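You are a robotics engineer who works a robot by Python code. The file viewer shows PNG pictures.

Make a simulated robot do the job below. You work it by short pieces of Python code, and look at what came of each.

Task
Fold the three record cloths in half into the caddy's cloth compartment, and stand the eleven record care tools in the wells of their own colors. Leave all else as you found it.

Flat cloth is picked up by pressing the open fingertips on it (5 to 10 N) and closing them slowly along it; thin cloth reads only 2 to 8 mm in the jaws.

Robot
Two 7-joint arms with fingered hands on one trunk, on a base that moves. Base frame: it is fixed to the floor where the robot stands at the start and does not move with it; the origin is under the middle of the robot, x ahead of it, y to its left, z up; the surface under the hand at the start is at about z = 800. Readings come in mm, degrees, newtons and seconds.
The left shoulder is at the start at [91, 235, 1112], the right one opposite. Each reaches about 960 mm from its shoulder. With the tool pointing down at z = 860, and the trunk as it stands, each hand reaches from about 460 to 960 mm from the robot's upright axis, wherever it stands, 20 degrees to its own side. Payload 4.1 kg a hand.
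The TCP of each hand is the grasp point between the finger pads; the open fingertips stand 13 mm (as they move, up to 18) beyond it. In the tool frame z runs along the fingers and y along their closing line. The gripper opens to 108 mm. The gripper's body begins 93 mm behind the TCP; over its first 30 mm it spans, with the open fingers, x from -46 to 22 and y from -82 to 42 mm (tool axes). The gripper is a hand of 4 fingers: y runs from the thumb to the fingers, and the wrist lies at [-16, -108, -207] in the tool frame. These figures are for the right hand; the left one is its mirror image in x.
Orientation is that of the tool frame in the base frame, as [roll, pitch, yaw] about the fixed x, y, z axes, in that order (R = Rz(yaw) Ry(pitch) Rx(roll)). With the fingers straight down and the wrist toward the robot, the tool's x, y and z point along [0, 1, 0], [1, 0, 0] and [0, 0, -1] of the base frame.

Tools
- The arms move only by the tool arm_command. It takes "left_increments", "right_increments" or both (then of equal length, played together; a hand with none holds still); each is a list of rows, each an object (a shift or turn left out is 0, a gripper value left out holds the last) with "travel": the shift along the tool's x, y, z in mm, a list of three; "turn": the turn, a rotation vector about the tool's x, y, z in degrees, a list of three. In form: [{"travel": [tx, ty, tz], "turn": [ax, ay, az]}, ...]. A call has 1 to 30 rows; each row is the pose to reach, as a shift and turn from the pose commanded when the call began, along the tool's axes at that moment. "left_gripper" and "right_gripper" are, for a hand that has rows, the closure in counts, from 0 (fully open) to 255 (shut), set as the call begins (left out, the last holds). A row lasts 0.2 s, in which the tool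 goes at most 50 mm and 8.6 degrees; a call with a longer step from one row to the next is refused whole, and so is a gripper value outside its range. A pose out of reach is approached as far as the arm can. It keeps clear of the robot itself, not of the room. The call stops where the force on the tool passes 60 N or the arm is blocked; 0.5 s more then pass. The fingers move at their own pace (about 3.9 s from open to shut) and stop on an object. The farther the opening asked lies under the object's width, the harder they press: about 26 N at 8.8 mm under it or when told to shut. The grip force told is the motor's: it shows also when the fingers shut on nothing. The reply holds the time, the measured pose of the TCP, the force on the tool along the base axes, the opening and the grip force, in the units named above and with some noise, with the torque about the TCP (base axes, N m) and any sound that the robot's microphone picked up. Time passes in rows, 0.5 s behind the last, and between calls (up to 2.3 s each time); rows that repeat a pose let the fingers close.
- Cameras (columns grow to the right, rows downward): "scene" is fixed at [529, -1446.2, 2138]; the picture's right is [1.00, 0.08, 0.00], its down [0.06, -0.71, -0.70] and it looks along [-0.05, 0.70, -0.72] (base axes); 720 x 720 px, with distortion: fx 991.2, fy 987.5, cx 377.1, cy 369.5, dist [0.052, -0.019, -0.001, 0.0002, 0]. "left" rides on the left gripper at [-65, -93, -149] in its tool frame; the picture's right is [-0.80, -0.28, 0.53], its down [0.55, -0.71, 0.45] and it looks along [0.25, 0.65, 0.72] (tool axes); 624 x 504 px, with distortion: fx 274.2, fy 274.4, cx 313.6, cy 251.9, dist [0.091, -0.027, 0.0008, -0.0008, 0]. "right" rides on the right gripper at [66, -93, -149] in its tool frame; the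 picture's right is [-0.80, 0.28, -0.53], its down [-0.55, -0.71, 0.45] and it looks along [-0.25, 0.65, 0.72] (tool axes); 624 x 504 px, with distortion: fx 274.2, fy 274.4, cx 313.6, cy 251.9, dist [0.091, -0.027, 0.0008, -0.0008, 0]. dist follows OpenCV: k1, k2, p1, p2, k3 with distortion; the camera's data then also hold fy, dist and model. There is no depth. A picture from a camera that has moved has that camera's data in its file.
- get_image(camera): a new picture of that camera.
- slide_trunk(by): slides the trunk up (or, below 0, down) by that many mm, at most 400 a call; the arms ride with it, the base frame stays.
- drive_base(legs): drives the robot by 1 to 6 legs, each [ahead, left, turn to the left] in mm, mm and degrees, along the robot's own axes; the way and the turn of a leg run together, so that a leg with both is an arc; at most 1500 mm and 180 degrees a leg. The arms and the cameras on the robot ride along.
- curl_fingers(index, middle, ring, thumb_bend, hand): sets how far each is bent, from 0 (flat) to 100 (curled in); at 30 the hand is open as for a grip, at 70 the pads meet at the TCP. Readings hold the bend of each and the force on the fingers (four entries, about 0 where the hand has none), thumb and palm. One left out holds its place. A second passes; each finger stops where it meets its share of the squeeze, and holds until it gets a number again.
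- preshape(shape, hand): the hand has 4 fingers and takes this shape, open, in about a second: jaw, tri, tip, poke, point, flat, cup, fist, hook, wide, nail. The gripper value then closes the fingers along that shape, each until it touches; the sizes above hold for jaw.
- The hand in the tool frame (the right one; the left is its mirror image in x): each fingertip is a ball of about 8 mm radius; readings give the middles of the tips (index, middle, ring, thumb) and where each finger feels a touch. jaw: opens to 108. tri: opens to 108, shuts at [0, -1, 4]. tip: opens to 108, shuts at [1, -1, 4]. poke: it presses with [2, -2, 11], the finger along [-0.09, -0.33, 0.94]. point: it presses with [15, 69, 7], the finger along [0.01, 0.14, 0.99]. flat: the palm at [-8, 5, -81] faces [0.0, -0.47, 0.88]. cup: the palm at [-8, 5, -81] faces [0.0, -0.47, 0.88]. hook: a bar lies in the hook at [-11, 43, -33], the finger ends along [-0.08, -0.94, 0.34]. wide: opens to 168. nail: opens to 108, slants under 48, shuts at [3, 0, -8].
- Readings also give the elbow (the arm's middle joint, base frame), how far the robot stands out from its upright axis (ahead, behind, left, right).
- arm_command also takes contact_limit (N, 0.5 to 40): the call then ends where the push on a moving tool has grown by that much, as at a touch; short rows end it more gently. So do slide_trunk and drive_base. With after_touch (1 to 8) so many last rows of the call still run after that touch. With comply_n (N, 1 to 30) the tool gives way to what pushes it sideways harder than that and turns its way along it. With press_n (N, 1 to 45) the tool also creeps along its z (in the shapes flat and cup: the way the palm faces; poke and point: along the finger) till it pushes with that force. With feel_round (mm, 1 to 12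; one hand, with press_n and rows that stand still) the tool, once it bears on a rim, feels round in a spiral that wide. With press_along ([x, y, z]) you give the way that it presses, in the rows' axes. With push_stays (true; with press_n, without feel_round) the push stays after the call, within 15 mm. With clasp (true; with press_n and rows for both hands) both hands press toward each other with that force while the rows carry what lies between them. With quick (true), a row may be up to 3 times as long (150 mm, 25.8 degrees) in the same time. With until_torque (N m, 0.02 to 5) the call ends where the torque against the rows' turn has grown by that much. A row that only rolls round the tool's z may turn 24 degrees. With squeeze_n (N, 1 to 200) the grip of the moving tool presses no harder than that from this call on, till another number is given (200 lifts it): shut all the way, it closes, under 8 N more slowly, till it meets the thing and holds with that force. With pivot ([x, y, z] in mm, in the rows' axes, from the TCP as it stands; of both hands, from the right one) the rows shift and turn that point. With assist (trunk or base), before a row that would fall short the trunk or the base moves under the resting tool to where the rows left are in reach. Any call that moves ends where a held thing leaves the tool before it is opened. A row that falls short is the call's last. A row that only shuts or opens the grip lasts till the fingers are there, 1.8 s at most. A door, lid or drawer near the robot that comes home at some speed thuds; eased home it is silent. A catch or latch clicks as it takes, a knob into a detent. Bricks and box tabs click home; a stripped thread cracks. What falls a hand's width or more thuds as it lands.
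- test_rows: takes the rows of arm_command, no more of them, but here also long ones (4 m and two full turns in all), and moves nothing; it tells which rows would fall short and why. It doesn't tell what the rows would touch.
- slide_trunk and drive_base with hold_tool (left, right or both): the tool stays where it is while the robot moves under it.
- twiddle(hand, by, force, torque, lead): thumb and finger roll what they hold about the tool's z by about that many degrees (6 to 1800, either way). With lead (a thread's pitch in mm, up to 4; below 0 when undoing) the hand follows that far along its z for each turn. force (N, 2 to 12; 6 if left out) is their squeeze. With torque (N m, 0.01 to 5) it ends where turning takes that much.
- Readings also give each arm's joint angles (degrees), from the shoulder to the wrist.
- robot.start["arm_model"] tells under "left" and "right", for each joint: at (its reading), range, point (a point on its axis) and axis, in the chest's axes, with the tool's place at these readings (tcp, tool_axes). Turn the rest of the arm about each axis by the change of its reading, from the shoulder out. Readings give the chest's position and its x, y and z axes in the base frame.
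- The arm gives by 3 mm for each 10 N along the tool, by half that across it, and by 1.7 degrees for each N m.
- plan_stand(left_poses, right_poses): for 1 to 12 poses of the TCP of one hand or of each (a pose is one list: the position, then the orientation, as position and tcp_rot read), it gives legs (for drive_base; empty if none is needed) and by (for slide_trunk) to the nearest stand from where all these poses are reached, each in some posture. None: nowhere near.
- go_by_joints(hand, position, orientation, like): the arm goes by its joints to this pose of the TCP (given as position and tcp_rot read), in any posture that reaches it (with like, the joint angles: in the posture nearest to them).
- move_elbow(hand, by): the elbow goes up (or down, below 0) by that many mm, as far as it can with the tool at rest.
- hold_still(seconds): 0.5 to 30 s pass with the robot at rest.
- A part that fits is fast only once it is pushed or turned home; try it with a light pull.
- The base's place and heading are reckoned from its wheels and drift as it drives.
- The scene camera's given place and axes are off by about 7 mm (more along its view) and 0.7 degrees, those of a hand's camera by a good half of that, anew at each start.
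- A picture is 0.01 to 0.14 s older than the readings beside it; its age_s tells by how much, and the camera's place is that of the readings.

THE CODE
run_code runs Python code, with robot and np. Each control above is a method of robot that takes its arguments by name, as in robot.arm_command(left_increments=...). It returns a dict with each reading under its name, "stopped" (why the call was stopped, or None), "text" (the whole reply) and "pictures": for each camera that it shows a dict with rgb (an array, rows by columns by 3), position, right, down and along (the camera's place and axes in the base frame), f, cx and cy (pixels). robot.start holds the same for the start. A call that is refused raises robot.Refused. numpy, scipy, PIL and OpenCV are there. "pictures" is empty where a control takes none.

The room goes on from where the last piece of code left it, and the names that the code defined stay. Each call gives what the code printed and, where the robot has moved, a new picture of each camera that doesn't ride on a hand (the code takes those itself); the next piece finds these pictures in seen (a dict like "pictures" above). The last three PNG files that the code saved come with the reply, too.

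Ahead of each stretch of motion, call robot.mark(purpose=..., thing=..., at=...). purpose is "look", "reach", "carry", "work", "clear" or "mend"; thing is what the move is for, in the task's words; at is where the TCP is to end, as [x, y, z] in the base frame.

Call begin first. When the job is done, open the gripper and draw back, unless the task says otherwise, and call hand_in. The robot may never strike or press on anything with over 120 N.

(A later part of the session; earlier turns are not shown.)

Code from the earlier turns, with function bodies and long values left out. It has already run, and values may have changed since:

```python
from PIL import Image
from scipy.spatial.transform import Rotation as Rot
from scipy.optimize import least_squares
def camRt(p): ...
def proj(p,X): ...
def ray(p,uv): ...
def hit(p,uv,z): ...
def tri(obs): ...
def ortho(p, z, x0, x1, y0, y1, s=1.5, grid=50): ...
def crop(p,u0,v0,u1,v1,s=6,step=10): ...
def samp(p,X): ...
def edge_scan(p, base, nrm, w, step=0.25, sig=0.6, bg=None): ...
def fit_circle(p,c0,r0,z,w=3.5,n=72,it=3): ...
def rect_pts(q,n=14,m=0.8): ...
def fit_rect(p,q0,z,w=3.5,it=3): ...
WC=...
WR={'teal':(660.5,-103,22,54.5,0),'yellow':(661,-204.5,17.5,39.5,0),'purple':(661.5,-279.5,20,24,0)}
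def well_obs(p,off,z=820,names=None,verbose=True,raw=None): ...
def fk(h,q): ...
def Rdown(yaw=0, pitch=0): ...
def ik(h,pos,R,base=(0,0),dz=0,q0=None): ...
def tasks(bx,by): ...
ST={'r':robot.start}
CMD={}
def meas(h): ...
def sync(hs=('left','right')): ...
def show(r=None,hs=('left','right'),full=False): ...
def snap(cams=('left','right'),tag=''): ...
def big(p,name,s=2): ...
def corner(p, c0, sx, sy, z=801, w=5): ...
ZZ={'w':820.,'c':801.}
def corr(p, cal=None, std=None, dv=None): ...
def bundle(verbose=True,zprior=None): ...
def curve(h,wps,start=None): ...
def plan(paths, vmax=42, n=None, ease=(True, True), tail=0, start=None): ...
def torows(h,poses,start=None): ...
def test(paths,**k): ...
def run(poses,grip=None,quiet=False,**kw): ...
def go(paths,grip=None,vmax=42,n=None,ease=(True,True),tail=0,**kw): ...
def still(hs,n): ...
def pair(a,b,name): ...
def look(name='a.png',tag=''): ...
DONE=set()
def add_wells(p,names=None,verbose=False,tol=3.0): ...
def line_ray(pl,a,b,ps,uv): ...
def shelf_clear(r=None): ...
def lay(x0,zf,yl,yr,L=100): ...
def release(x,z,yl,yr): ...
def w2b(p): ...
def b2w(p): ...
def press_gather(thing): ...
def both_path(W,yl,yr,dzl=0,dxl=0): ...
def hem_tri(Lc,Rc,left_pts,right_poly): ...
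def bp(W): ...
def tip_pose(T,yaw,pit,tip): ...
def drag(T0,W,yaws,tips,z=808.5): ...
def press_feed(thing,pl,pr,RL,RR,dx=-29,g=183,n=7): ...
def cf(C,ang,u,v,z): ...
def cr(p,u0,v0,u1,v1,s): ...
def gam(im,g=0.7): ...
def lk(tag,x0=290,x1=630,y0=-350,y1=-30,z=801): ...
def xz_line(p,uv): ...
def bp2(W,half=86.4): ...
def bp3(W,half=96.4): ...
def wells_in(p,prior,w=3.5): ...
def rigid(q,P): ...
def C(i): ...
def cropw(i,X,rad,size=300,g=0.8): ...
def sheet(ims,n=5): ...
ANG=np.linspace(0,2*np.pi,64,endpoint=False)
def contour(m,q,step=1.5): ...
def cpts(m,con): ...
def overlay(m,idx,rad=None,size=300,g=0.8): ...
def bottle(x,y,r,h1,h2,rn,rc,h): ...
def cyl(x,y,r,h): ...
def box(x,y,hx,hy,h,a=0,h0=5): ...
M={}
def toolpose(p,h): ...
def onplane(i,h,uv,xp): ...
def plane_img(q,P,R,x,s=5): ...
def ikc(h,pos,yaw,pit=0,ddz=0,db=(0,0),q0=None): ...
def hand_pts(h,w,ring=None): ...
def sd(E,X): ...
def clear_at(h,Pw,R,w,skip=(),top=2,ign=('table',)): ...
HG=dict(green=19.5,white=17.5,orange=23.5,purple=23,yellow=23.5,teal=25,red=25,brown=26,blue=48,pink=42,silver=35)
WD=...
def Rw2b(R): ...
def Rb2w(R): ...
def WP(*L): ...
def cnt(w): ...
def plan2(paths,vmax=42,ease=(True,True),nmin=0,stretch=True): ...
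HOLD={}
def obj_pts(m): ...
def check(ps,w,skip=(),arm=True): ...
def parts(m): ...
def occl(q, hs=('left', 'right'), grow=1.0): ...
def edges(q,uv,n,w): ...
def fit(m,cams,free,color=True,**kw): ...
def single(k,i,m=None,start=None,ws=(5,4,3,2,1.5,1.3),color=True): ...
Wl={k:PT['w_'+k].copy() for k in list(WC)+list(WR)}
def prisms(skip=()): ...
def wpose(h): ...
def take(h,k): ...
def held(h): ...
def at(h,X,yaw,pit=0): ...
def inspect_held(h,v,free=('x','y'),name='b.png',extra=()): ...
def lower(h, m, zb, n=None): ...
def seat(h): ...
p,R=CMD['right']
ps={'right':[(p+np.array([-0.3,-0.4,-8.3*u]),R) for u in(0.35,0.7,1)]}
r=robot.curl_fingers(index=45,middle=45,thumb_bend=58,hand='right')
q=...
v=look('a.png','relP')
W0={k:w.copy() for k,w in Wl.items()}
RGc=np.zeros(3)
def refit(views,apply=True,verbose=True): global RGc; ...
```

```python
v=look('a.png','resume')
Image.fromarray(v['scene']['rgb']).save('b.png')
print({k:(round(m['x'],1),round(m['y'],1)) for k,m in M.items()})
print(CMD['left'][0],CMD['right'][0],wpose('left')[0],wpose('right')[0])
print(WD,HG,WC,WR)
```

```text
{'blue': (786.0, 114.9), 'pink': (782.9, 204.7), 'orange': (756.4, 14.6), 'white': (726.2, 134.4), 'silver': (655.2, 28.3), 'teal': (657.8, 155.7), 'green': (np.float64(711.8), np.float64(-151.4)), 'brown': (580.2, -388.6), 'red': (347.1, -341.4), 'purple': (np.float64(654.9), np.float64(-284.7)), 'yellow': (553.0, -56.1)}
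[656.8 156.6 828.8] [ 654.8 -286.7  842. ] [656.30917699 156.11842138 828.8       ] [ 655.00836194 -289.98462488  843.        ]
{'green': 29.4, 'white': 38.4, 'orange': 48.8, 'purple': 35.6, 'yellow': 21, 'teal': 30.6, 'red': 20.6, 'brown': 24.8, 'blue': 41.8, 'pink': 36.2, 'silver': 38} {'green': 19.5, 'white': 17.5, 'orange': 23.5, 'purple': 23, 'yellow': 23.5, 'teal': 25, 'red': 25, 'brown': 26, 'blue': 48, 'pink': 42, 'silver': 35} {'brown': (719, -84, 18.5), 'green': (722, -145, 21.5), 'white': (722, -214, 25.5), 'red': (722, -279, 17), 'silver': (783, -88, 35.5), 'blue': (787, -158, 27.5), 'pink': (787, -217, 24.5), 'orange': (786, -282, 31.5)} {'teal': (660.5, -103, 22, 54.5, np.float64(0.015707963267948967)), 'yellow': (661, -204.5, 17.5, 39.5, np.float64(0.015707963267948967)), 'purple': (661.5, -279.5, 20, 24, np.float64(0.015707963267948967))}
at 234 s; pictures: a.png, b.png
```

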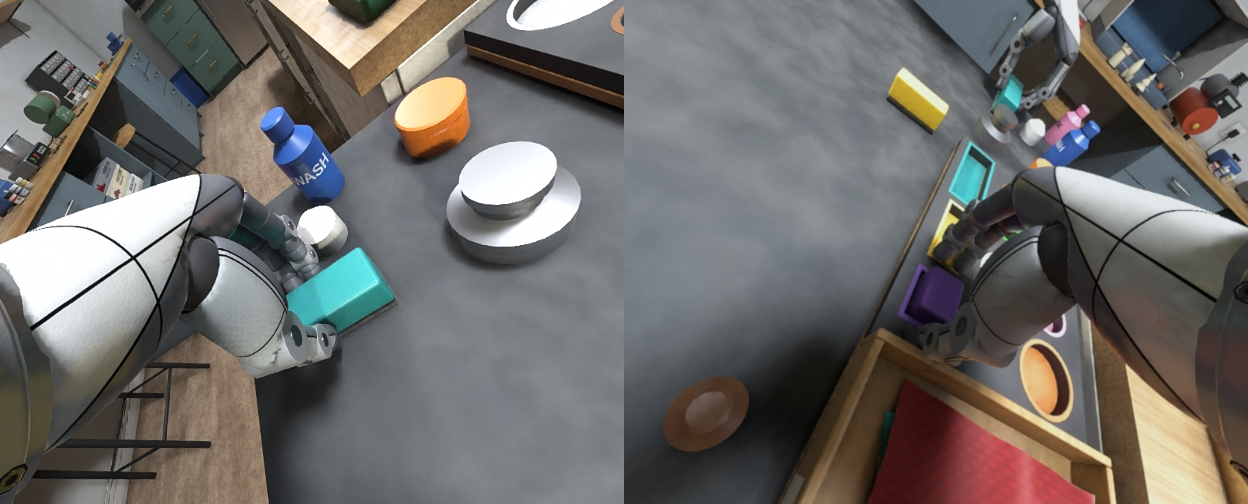

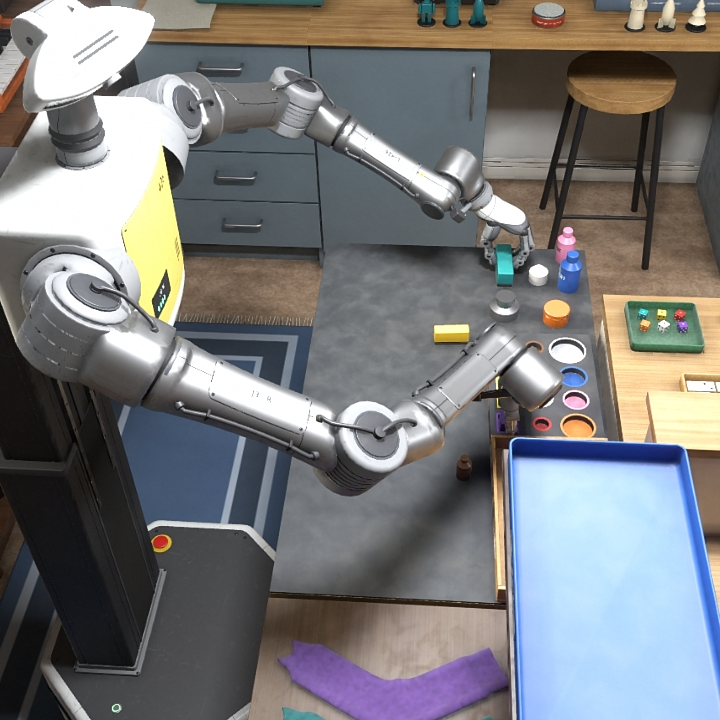

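```python
sync(('right',))
take('left','teal')
p,R=CMD['right']
first=[(p+[0,1.5,16],R),(p+[-1,2.5,46],R)]
rest=plan({'right':WP((620,-290,925,88),(480,-320,935,66),(370,-339,905,47),(347.1,-341.4,882,45))},vmax=40,ease=(False,True),start={'right':first[-1]})['right']
PR=first+rest
W=Wl['teal']
pl=[at('left',(657.8,155.7,830),0.5),at('left',(657,120,868),0.3),at('left',(655,28,878),0),at('left',(651.5,-80,868),-0.2),at('left',(W[0],W[1],830),-0.25)]
PL=plan({'left':pl},vmax=36,n=len(PR))['left']
n=max(len(PL),len(PR)); print(len(PL),len(PR))
PR=PR+[PR[-1]]*(n-len(PR)); PL=PL+[PL[-1]]*(n-len(PL))
ps={'left':PL,'right':PR}
for a in PR: print(np.round(a[0]),end=' ')
print(check(ps,{'left':30,'right':37}))
print(M['teal'],M['red'])
```

```text
left teal in hand [-0.3  1.4 28.8]
12 12
[ 655. -287.  859.] [ 654. -286.  889.] [ 628. -288.  921.] [ 597. -292.  929.] [ 559. -300.  932.] [ 519. -310.  934.] [ 481. -318.  935.] [ 442. -325.  931.] [ 404. -332.  920.] [ 372. -337.  906.] [ 355. -339.  892.] [ 347. -340.  882.] left 12 rows; hand [('white', (15.5, 1)), ('table', (21.6, 1)), ('caddy', (23.8, 12)), ('green', (32.4, 12))] held [('caddy', (6.7, 12)), ('silver', (27.7, 4)), ('green', (30.1, 12))]
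   joints end [ 29  48 -53 100  20 -59  60] margin 40 shelf 548
right 12 rows; hand [('purple', (-2.7, 1)), ('sidewall', (1.8, 1)), ('comp', (5.1, 1)), ('red', (34.7, 12))] held []
   joints end [ 14  20 -72 129  -2 -82  36] margin 14 shelf 119
   every row is in reach
True
{'kind': 'box', 'x': 657.7787382299458, 'y': 155.6634273859353, 'z': 800, 'hx': 15.311453885647108, 'hy': 47.34178265442339, 'h': 34.0444825744291, 'a': 1.871418932159151, 'h0': 5, 'tx': 0.0, 'ty': 0.0, 'hue': array([-0.81260058,  0.47529468,  0.3373059 ])} {'kind': 'rev', 'x': 347.0530793639621, 'y': -341.3882249879521, 'z': 800, 'r': 10.346391733750407, 'h1': 31.6359681445594, 'h2': 35, 'rn': 9, 'rc': 4.332991931573978, 'h': 42.43945341378494, 'segs': [('r', 0, 'r', 'h1'), ('r', 'h1', 'rn', 'h2'), ('rc', 'h2', 'rc', 'h')], 'tx': 0.0, 'ty': 0.0, 'hue': array([ 0.81649658, -0.40824829, -0.40824829])}
at 234 s; pictures: scene
```

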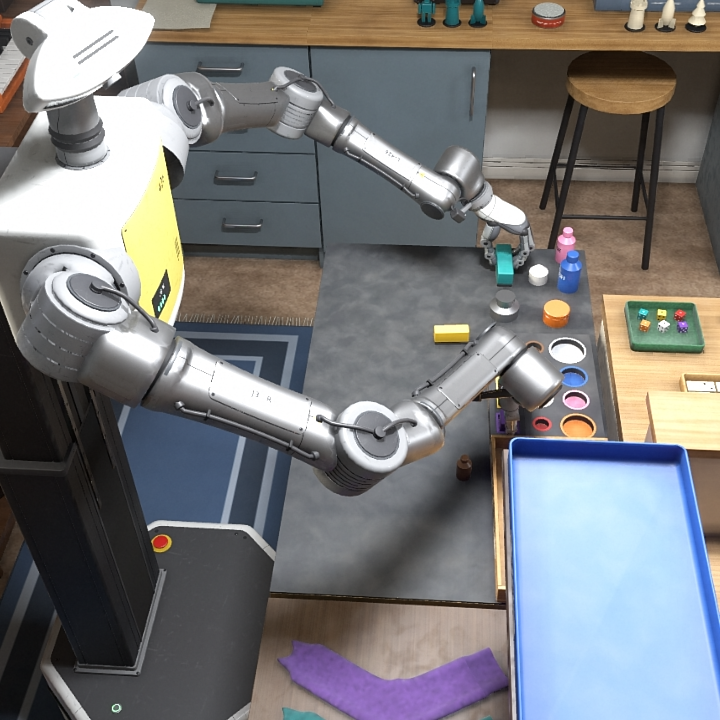

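```python
robot.mark(purpose='carry',thing='teal record care tool (right hand goes on to the red one)',at=[float(x) for x in PL[-1][0]])
r=run(ps,grip={'right':cnt(39)})
print(r['right_fingertips'],r['right_shape'],shelf_clear())
v=look('a.png','teal hover')
refit([v['scene'],v['left'],v['right']])
m,m2=inspect_held('left',v)
```

```text
err left [0.3 1.1 0.2] [-0.1 -0.1 -0. ]
  err right [-0.9 -0.  -0.6] [ 0.1 -0.1  0.3]
t 237.8 stopped: None
  left [649.8, -108.1, 859.0] [179.9, 0.1, 89.6] F [-1.6, -0.8, -0.6] w 26.7 gf 11.9 ff [5.4, 3.5, 1.3, 0.0, 10.2, 0.1] q [28, 48, -52, 100, 19, -58, 60]
  right [345.9, -339.6, 881.4] [179.8, 0.0, 135.2] F [-0.1, -0.5, 1.1] w 38.3 gf 0.0 ff [0.0, 0.1, 0.0, 0.0, 0.0, 0.0] q [20, 24, -79, 129, -3, -80, 46]
   > left_touch: [[-9.0, 15.8, 4.7], [8.9, 15.1, 4.0], [27.0, 15.0, 0.3], [0.2, -15.9, 2.3]]
   > left joints allow a turn about the tool's z of: [50.0, -170.0]
   > right joints allow a turn about the tool's z of: [70.0, -290.0]
[[9.4, 26.9, 3.4], [-10.0, 26.6, 4.5], [-28.5, 28.1, -0.3], [-2.9, -27.5, 3.0]] jaw 382
caddy [-0.29 -4.06  0.46] was [-0.52 -3.25  0.35] {'s:white': [-0.0, -0.0], 's:red': [-0.0, 0.2], 's:silver': [-0.0, -0.3], 's:blue': [-0.1, 0.2], 's:pink': [0.0, 0.1], 's:yellow': [-0.1, 0.1], 'l:white': [0.1, 0.0], 'l:red': [0.1, -0.1], 'l:blue': [0.0, -0.1], 'l:pink': [-0.0, -0.0], 'l:orange': [0.1, -0.1], 'l:yellow': [0.0, 0.0]}
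{'x': 650.6, 'y': -109.1, 'a': 0.7} med px 0.10 [123]
{'x': 650.3, 'y': -109.1, 'a': 0.6, 'tx': -0.1, 'ty': 1.0} med px 0.09 [124]
expected [ 651.1 -109.8  830.2] seen-expected [-0.6  0.7] seen-well [-0.3  2.6] a 0.7
at 238 s; pictures: scene, a.png, b.png
```

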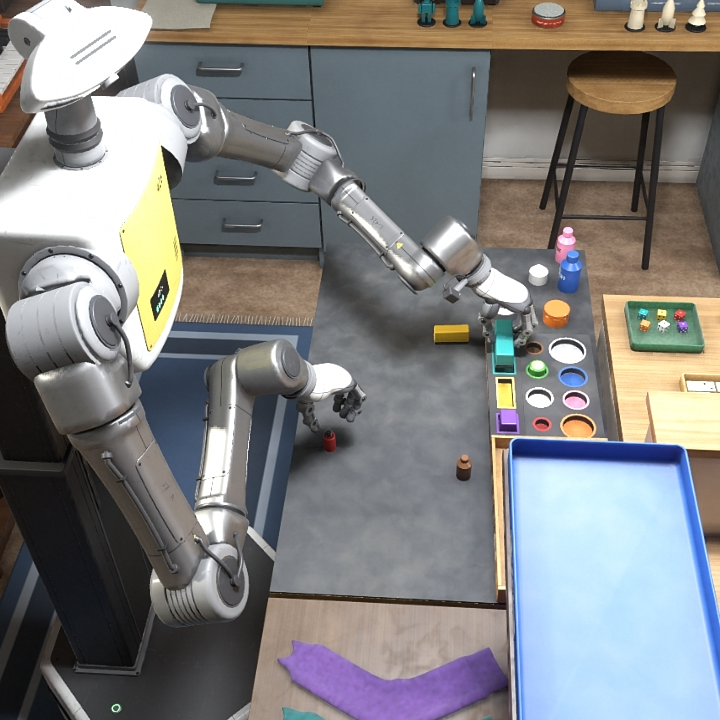

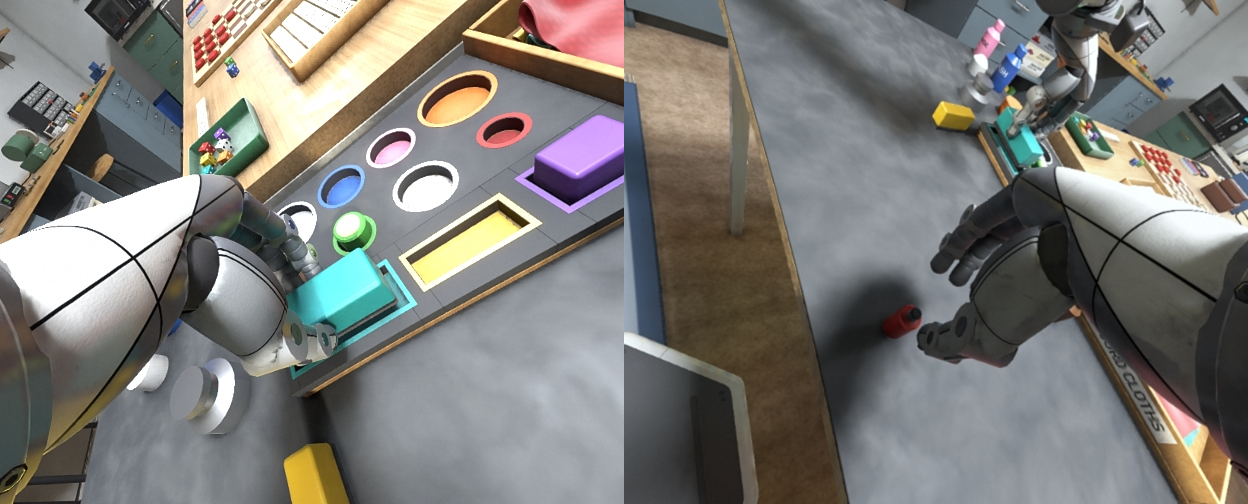

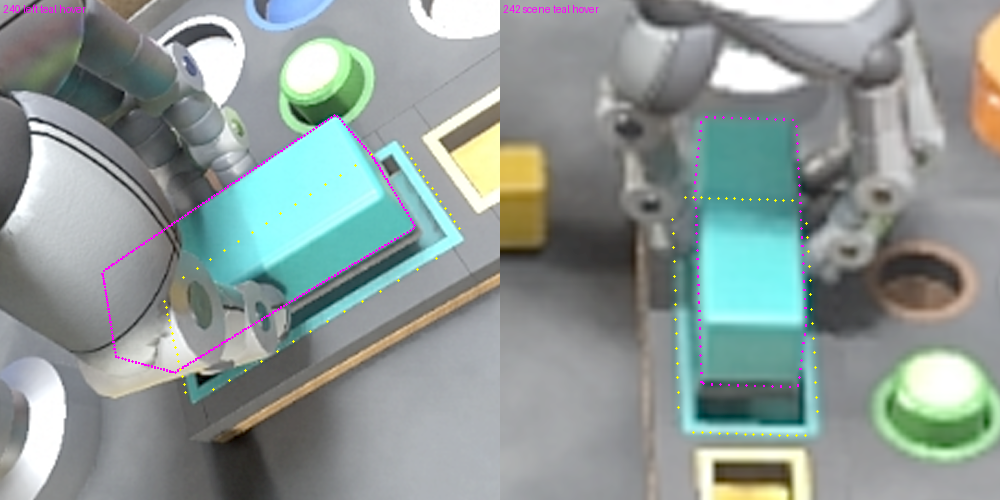

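```python
def wa(): return 0.8+RGc[2]
def lower(h,m,zb,n=None):
    W=Wl[HOLD[h]['k']]; p,R=CMD[h]; d=np.array([W[0]-m['x'],W[1]-m['y'],zb-m['z']]); R2=R
    if m['kind']=='box':
        da=(wa()-m['a']+90)%180-90; Rz=Rot.from_euler('z',da,degrees=True).as_matrix(); R2=Rz@R; c=R@HOLD[h]['d']; d=d+c-Rz@c
    return [(p+d*[1,1,0.2],R2),(p+d*[1,1,0.55],R2),(p+d*[1,1,0.85],R2),(p+d,R2)]
def seat(h):
    k=HOLD.pop(h)['k']; W=Wl[k]; M[k].update(x=W[0],y=W[1],z=810.5,tx=0.,ty=0.); DONE.add(k)
    if M[k]['kind']=='box': M[k]['a']=wa()
fit(M['red'],[occl(C(v['right']['i'])),C(v['scene']['i'])],['x','y'],ws=(4,3,2,1.5,1.3))
L=lower('left',m,811.6)
print([np.round(p,1) for p,R in L])
robot.mark(purpose='carry',thing='teal record care tool',at=[float(x) for x in L[-1][0]])
r=run({'left':L},contact_limit=8)
v=look('a.png','teal low')
m,m2=inspect_held('left',v)
```

```text
{'x': 347.1, 'y': -340.8} med px 0.10 [92, 45]
[array([ 649.8, -111.8,  855.1]), array([ 649.8, -111.8,  848.6]), array([ 649.8, -111.8,  843. ]), array([ 649.8, -111.8,  840.2])]
  err left [-0.2  1.  -0.2] [-0.2 -0.  -0.1]
t 239.2 stopped: None
  left [649.6, -110.8, 840.0] [-180.0, 0.2, 90.1] F [-0.3, 0.1, 1.6] w 27.3 gf 11.8 ff [5.5, 3.5, 1.4, 0.0, 10.5, 0.0] q [27, 47, -53, 98, 18, -57, 61]
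   > left_touch: [[-9.1, 15.8, 4.6], [8.4, 14.4, 4.2], [27.0, 15.8, 0.1], [1.3, -16.3, 3.1]]
   > left joints allow a turn about the tool's z of: [50.0, -160.0]
{'x': 650.5, 'y': -111.6, 'a': 1.1} med px 0.10 [77]
{'x': 650.5, 'y': -110.4, 'a': 4.5, 'tx': 4.3, 'ty': 0.2} med px 0.09 [87]
expected [ 650.9 -112.5  811.2] seen-expected [-0.4  0.9] seen-well [-0.4  0.1] a 1.1
at 239 s; pictures: scene, a.png, b.png
```

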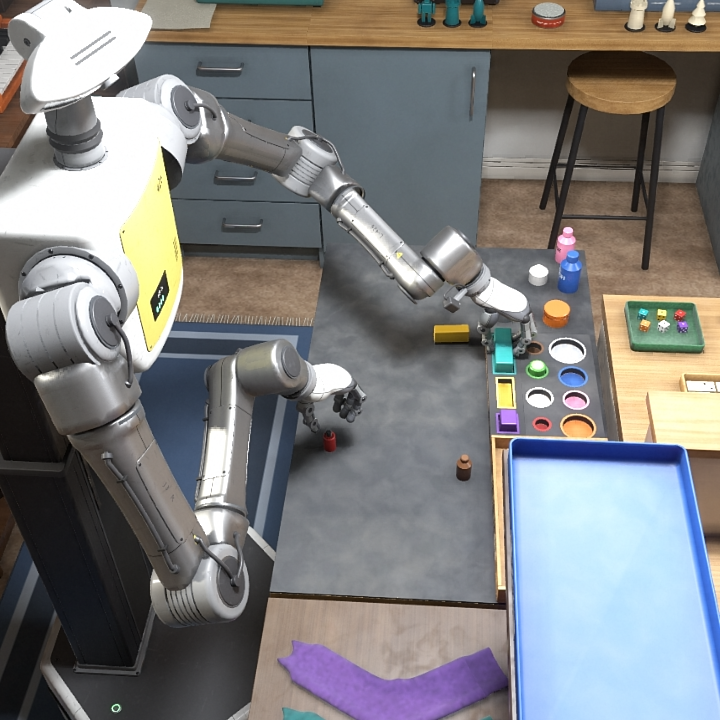

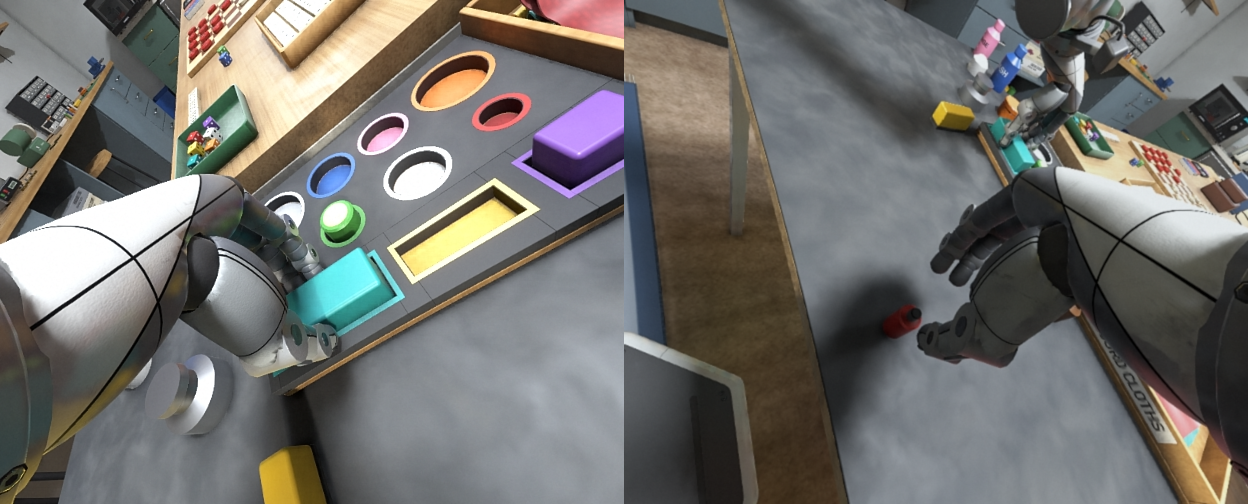

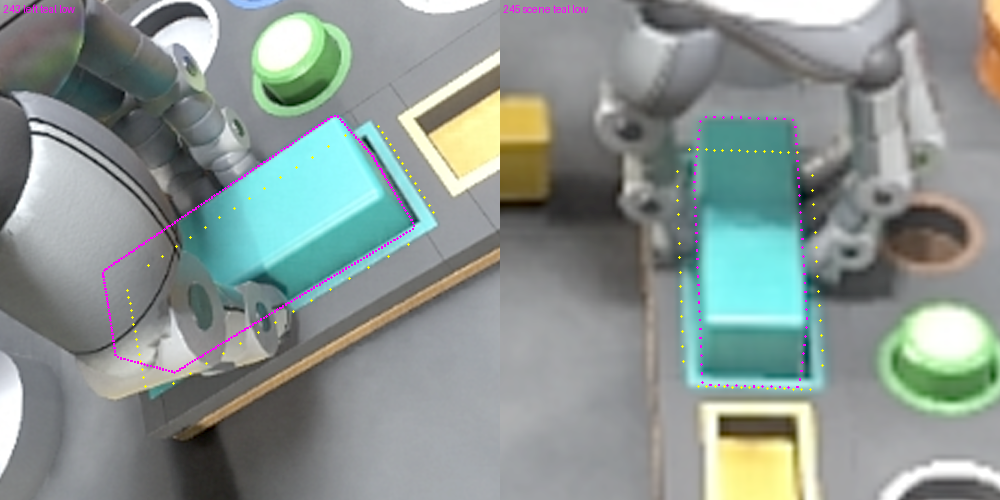

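```python
mr=M['red']
pr=plan2({'right':WP((mr['x'],mr['y'],860,45),(mr['x'],mr['y'],829,45))},vmax=22)['right']
ps={'right':pr,'left':[CMD['left']]*len(pr)}
seat('left')
if check(ps,{'right':39,'left':41},skip=('teal',)):
    robot.mark(purpose='reach',thing='red record care tool (left hand lets the teal one go)',at=[float(x) for x in pr[-1][0]])
    r=run(ps,grip={'left':cnt(41)})
    v=look('a.png','red down')
    fit(M['red'],[occl(C(v['right']['i'])),C(v['scene']['i'])],['x','y'],ws=(4,3,2,1.5,1.3)); print(wpose('right')[0])
    print(M['yellow'])
```

```text
right 5 rows; hand [('red', (9.2, 4)), ('table', (17.0, 5)), ('brown', (168.0, 5))] held []
   joints end [ 17  24 -78 121  -4 -72  44] margin 16 shelf 379
left 5 rows; hand [('caddy', (5.2, 1)), ('green', (17.8, 1)), ('table', (28.2, 1))] held []
   joints end [ 28  46 -53  97  19 -57  61] margin 47 shelf 548
   every row is in reach
  err right [-0.4 -0.2 -1.1] [ 0.  -0.  -0.2]
  err left [-0.2  1.  -0.3] [-0.2 -0.1 -0.1]
t 240.6 stopped: None
  right [346.4, -339.1, 827.9] [180.0, 0.0, 134.7] F [-0.2, 0.5, 2.8] w 38.3 gf 0.0 ff [0.0, 0.1, 0.1, 0.1, 0.0, 0.1] q [18, 24, -81, 121, -6, -72, 47]
  left [649.6, -110.8, 839.9] [179.9, 0.2, 90.1] F [-0.3, -0.3, 1.3] w 40.2 gf 0.1 ff [0.0, 0.0, 0.1, 0.2, 0.0, 0.0] q [27, 47, -53, 98, 18, -57, 61]
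   > left joints allow a turn about the tool's z of: [50.0, -160.0]
   > right joints allow a turn about the tool's z of: [80.0, -250.0]
{'x': 347.1, 'y': -340.7} med px 0.11 [92, 43]
[ 346.69914769 -340.93703806  827.9       ]
{'kind': 'box', 'x': 553.0161247847519, 'y': -56.13213747561525, 'z': 800, 'hx': 32.665006177298245, 'hy': 10.511862907021099, 'h': 31.458838897633587, 'a': 5.578394354588079, 'h0': 5, 'tx': 0.0, 'ty': 0.0, 'hue': array([ 0.5132649 ,  0.29329423, -0.80655913])}
at 241 s; pictures: scene, a.png
```

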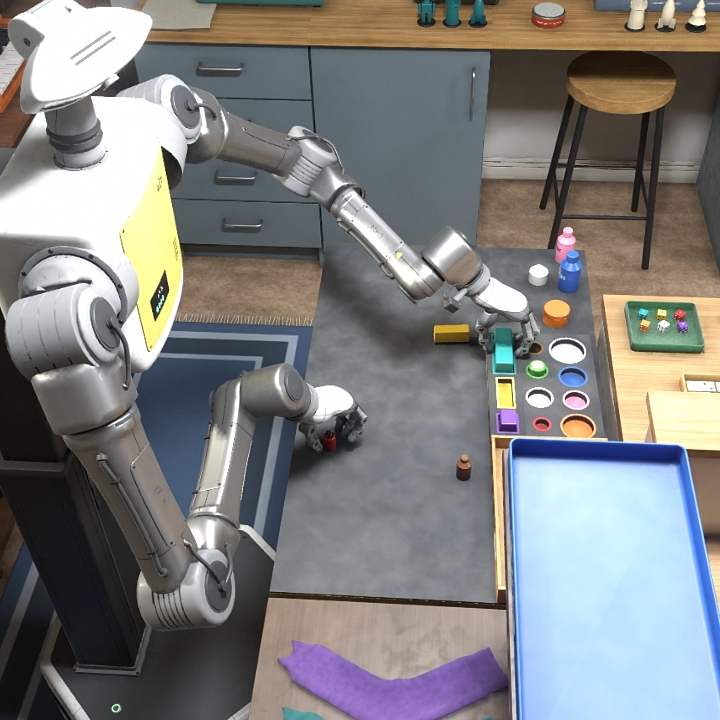

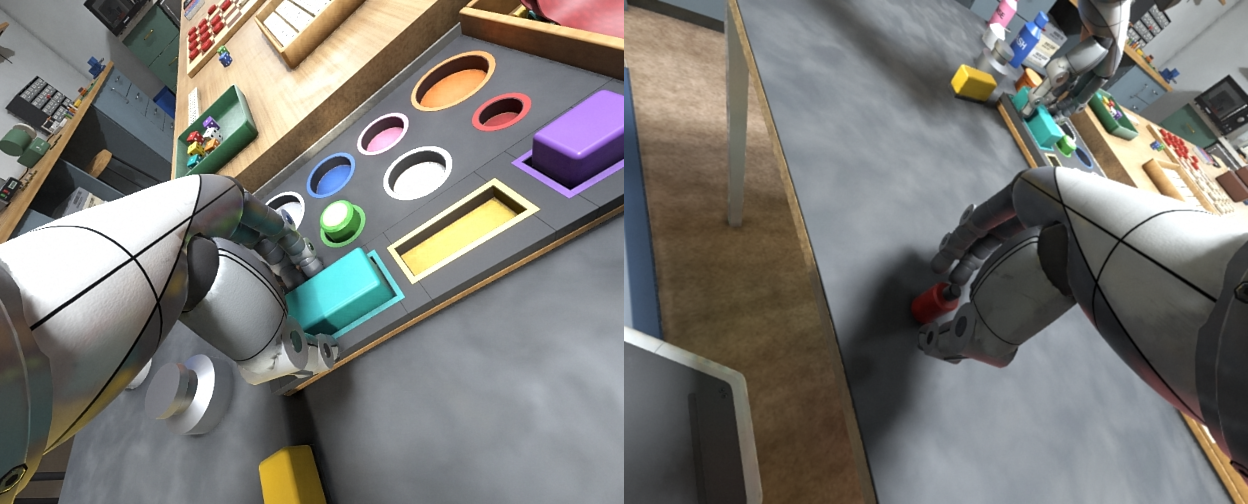

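```python
my=M['yellow']; my['hx'],my['hy'],my['a']=my['hy'],my['hx'],my['a']-90
pl=plan2({'left':WP((650,-111.5,872,0),(640,-108,905,-12),(595,-82,915,-50),(558,-59,900,-80),(my['x'],my['y'],882,my['a']))},vmax=38)['left']
ps={'left':pl,'right':[CMD['right']]*len(pl)}
if check(ps,{'right':30,'left':41},skip=()):
    robot.mark(purpose='reach',thing='yellow record care tool (right hand grips the red one)',at=[float(x) for x in pl[-1][0]])
    r=run(ps,grip={'left':cnt(39),'right':cnt(6)},squeeze_n=12)
    v=look('a.png','red grip')
    fit(M['red'],[occl(C(v['right']['i'])),C(v['scene']['i'])],['x','y'],ws=(4,3,2,1.5,1.3)); print(wpose('right')[0])
    fit(M['yellow'],[occl(C(v['left']['i'])),C(v['scene']['i'])],['x','y','a'],ws=(4,3,2,1.5,1.3))
    sheet(overlay(M['red'],[v['right']['i'],v['scene']['i']],size=400)+overlay(M['yellow'],[v['left']['i'],v['scene']['i']],size=400),4).save('b.png')
```

```text
left 17 rows; hand [('teal', (3.9, 1)), ('caddy', (10.7, 1)), ('green', (21.0, 1)), ('yellow', (41.9, 17))] held []
   joints end [ 38  67 -56  97 106 -53 -63] margin 35 shelf 545
right 17 rows; hand [('red', (4.7, 1)), ('table', (17.0, 1)), ('brown', (168.8, 1))] held []
   joints end [ 17  24 -78 121  -4 -72  44] margin 23 shelf 391
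   every row is in reach
  err left [-0.8  0.9 -0.6] [-0.3 -0.1  0.1]
  err right [-0.3 -0.3 -0.6] [ 0.  -0.  -0.2]
t 244.5 stopped: None
  left [552.4, -53.8, 881.4] [179.7, -0.1, 5.6] F [0.5, -0.8, 0.3] w 39.7 gf 0.0 ff [0.1, 0.1, 0.0, 0.1, 0.1, 0.0] q [41, 69, -62, 99, 109, -48, -65]
  right [346.5, -339.2, 828.4] [180.0, 0.0, 134.7] F [0.0, 0.4, 2.9] w 9.7 gf 11.7 ff [7.6, 4.5, 0.1, 0.0, 11.0, 0.0] q [18, 25, -81, 121, -6, -72, 47]
   > right_touch: [[5.7, 10.1, 5.4], [-5.7, 10.2, 3.9], -, [1.0, -8.6, 4.1]]
   > left joints allow a turn about the tool's z of: [150.0, -30.0]
   > right joints allow a turn about the tool's z of: [80.0, -250.0]
{'x': 348.1, 'y': -339.6} med px 0.11 [53, 37]
[ 346.79932668 -341.03685875  828.4       ]
{'x': 552.6, 'y': -57.8, 'a': -85.0} med px 0.10 [116, 68]
at 244 s; pictures: scene, a.png, b.png
```

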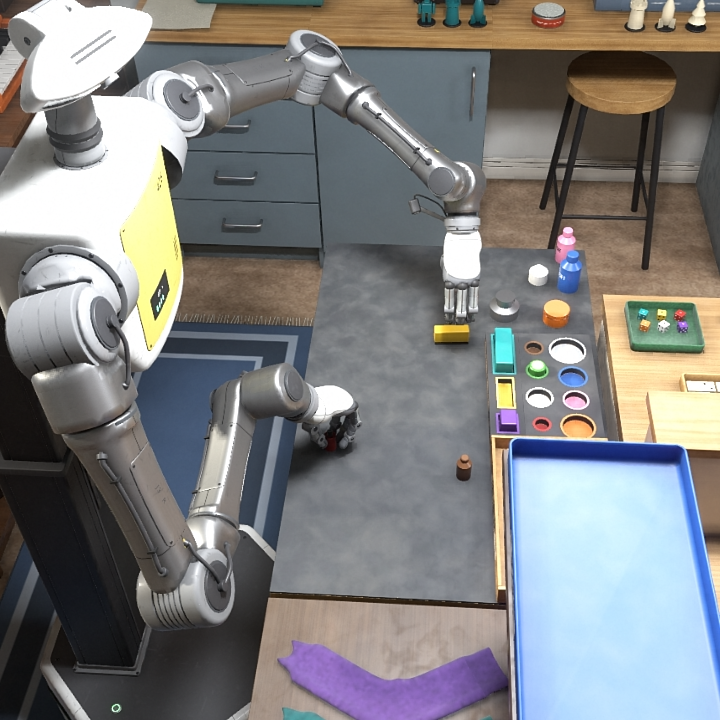

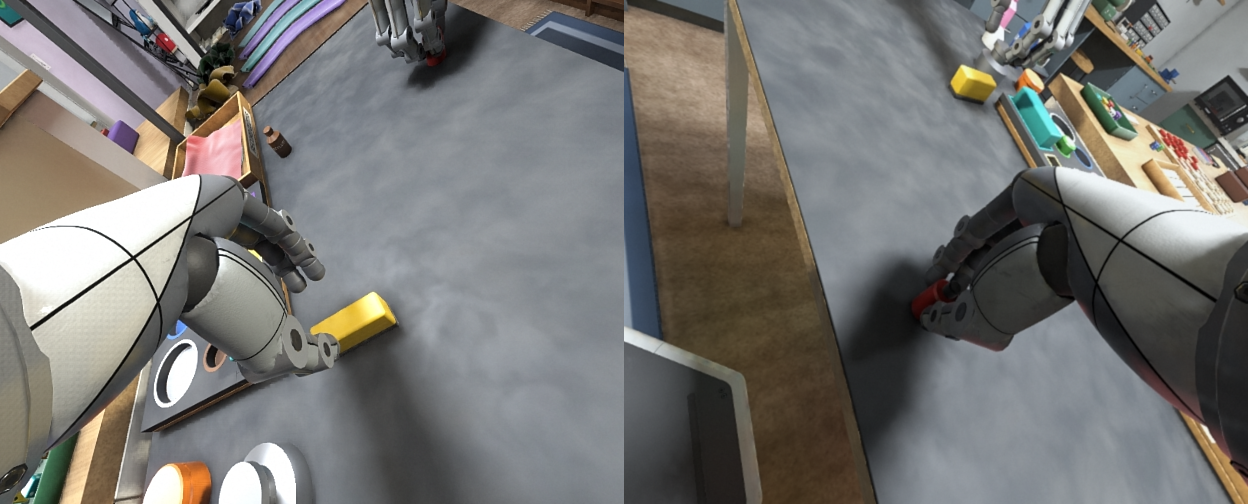

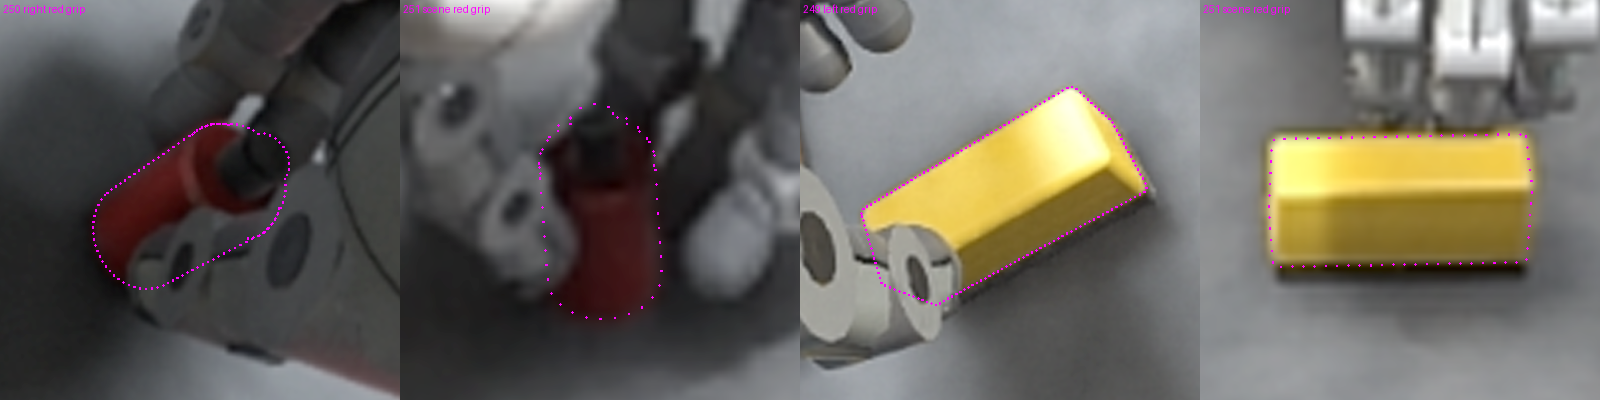

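```python
mt=dict(M['red']); fit(mt,[occl(C(v['right']['i'])),C(v['scene']['i'])],['x','y','tx','ty'],ws=(2,1.5,1.3))
take('right','red'); W=Wl['red']; mr=M['red']; my=M['yellow']
pr=[at('right',(mr['x']+2,mr['y'],830),45),at('right',(420,-330,862),45),at('right',(560,-306,872),45),at('right',(690,-287,860),45),at('right',(W[0],W[1],830),45)]
pl=WP((my['x'],my['y'],860,my['a']),(my['x'],my['y'],827.5,my['a']))
ps=plan2({'right':pr},vmax=40)
PL=plan2({'left':pl},vmax=16)['left']; ps['left']=PL+[PL[-1]]*(len(ps['right'])-len(PL))
ok=check(ps,{'right':20,'left':39})
print(clear_at('right',b2w(ps['right'][-1][0])-[0,0,18.5],Rdown(45),30,('red',),4,ign=()))
```

```text
{'x': 348.0, 'y': -340.2, 'tx': -1.8, 'ty': 0.1} med px 0.10 [54, 37]
right red in hand [ 0.1  2.  28.4]
right 13 rows; hand [('sidewall', (21.2, 13)), ('table', (22.9, 1)), ('caddy', (23.4, 13)), ('comp', (24.6, 13))] held [('caddy', (7.0, 13)), ('purple', (20.3, 11)), ('sidewall', (28.3, 12))]
   joints end [ 55   9 -65  62  42 -46  20] margin 18 shelf 163
left 13 rows; hand [('yellow', (9.0, 5)), ('table', (15.5, 6)), ('caddy', (29.5, 6)), ('teal', (46.4, 3))] held []
   joints end [ 34  61 -54  91 103 -53 -68] margin 47 shelf 688
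   every row is in reach
[(4.9, 'caddy'), (10.5, 'sidewall'), (13.8, 'comp'), (18.7, 'purple')]
at 244 s; pictures: scene
```

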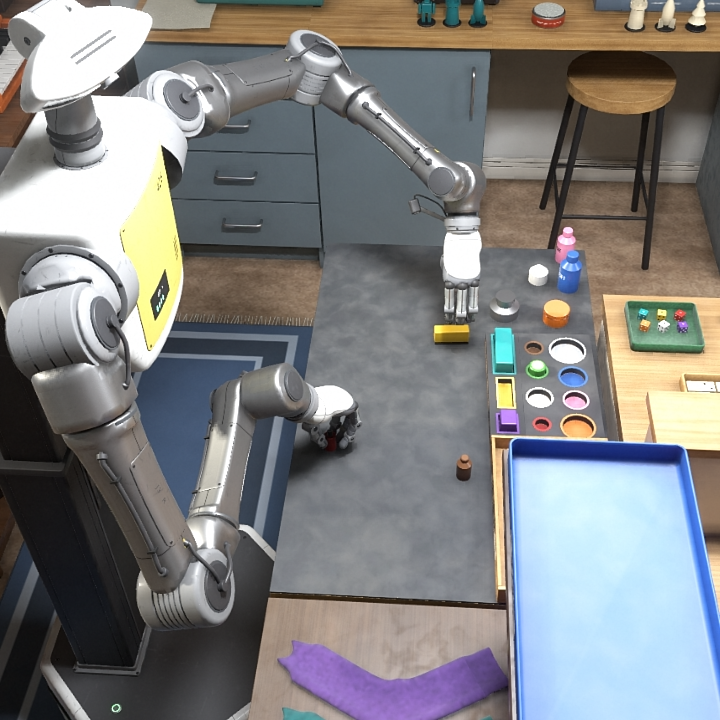

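```python
robot.mark(purpose='carry',thing='red record care tool (left hand reaches the yellow one)',at=[float(x) for x in ps['right'][-1][0]])
r=run(ps); print(shelf_clear())
v=look('a.png','red hover')
refit([v['scene'],v['left'],v['right']])
m,m2=inspect_held('right',v)
fit(M['yellow'],[occl(C(v['left']['i'])),C(v['scene']['i'])],['x','y','a'],ws=(4,3,2,1.5,1.3)); print(wpose('left')[0])
```

```text
err right [-0.2  0.6 -0.1] [ 0.  -0.  -0.2]
  err left [-0.3  0.9 -0.4] [0.2 0.  0.2]
t 248.3 stopped: None
  right [713.6, -283.7, 858.3] [180.0, 0.0, 134.7] F [-0.4, 0.1, 2.6] w 10.5 gf 12.1 ff [7.5, 3.9, 0.0, 0.1, 11.3, 0.1] q [53, 9, -63, 65, 39, -48, 21]
  left [552.5, -55.4, 827.1] [-179.8, 0.0, 5.1] F [-1.1, -0.5, 1.2] w 39.7 gf 0.1 ff [0.0, 0.0, 0.1, 0.1, 0.1, 0.1] q [39, 64, -64, 93, 108, -46, -69]
   > right_touch: [[6.7, 10.1, 4.9], [-7.5, 9.3, 3.8], -, [0.5, -9.0, 4.4]]
   > left joints allow a turn about the tool's z of: [150.0, -20.0]
   > right joints allow a turn about the tool's z of: [80.0, -40.0]
174
caddy [-0.64 -3.55  0.48] was [-0.29 -4.06  0.46] {'r:brown': [0.1, -0.0], 'r:white': [-0.0, 0.0], 'r:silver': [-0.1, -0.2], 'r:blue': [-0.1, 0.1], 'r:yellow': [0.1, 0.0]}
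{'x': 715.3, 'y': -283.0} med px 0.12 [45]
{'x': 714.9, 'y': -284.1, 'tx': -2.7, 'ty': 1.6} med px 0.08 [46]
expected [ 715.1 -283.5  829.9] seen-expected [0.1 0.4] seen-well [0.2 0.6] a 0
{'x': 552.8, 'y': -57.9, 'a': -85.0} med px 0.10 [113, 39]
[552.29057259 -56.8682682  827.1       ]
at 248 s; pictures: scene, a.png, b.png
```

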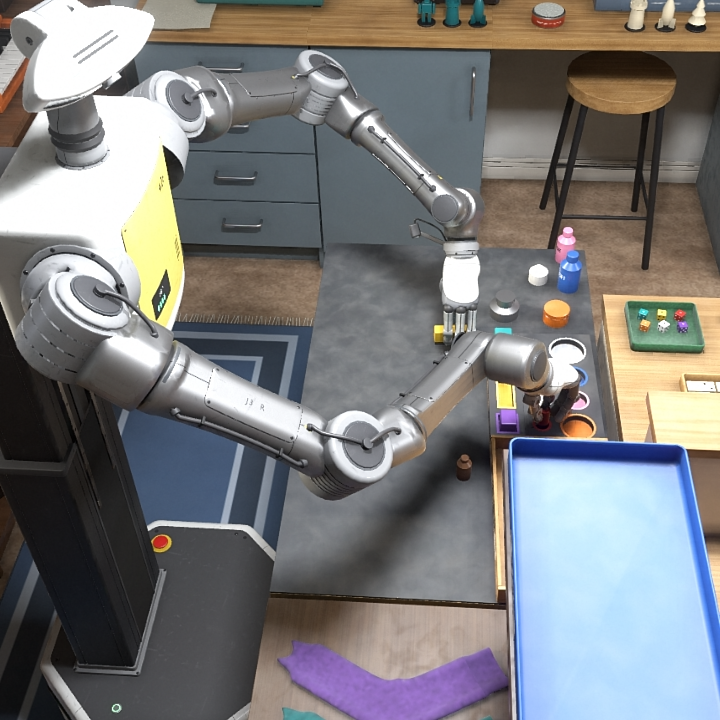

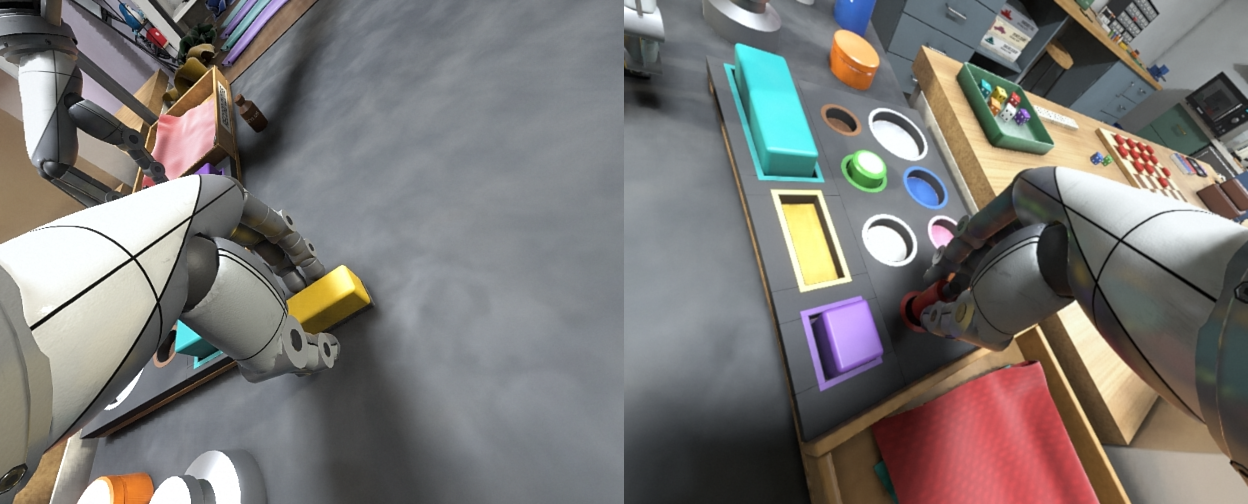

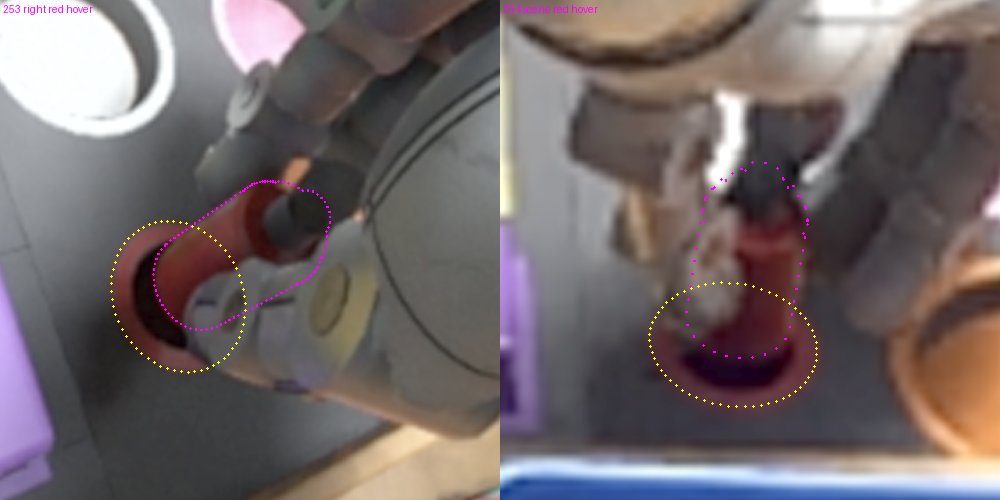

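```python
m['x']=(m['x']+m2['x'])/2; m['y']=(m['y']+m2['y'])/2
L=lower('right',m,811.8)
robot.mark(purpose='carry',thing='red record care tool (left hand grips the yellow one)',at=[float(x) for x in L[-1][0]])
r=run({'right':L,'left':[CMD['left']]*len(L)},grip={'left':cnt(7)},squeeze_n=12,contact_limit=8)
v=look('a.png','red low')
m,m2=inspect_held('right',v)
fit(M['yellow'],[occl(C(v['left']['i'])),C(v['scene']['i'])],['x','y','a'],ws=(4,3,2,1.5,1.3)); print(wpose('left')[0])
```

```text
err right [-0.1  0.1 -0.3] [ 0.  -0.  -0.2]
  err left [-0.3  0.8 -0.4] [0.2 0.  0.2]
t 249.7 stopped: None
  right [713.7, -284.2, 840.0] [180.0, 0.0, 134.7] F [-0.1, 0.2, 2.8] w 10.8 gf 12.0 ff [7.5, 3.8, 0.1, 0.0, 11.2, 0.0] q [53, 8, -63, 62, 39, -45, 20]
  left [552.5, -55.5, 827.1] [-179.8, 0.0, 5.1] F [-0.5, -1.2, 0.6] w 18.9 gf 11.8 ff [5.6, 3.5, 1.6, 0.1, 10.5, 0.1] q [39, 64, -64, 93, 107, -46, -69]
   > left_touch: [[-8.8, 10.8, 4.2], [8.6, 9.6, 3.5], [26.2, 8.6, 0.8], [0.6, -11.2, 2.6]]
   > right_touch: [[6.6, 9.7, 5.6], [-6.6, 8.3, 3.7], -, [0.1, -8.6, 3.4]]
   > left joints allow a turn about the tool's z of: [150.0, -20.0]
   > right joints allow a turn about the tool's z of: [70.0, -30.0]
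{'x': 715.9, 'y': -283.3} med px 0.13 [46]
{'x': 716.4, 'y': -283.8, 'tx': -0.8, 'ty': -3.3} med px 0.11 [52]
expected [ 715.2 -284.   811.6] seen-expected [0.6 0.6] seen-well [0.8 0.3] a 0
{'x': 552.3, 'y': -56.8, 'a': -81.2} med px 0.11 [105, 42]
[552.29075174 -56.96826804 827.1       ]
at 250 s; pictures: scene, a.png, b.png
```

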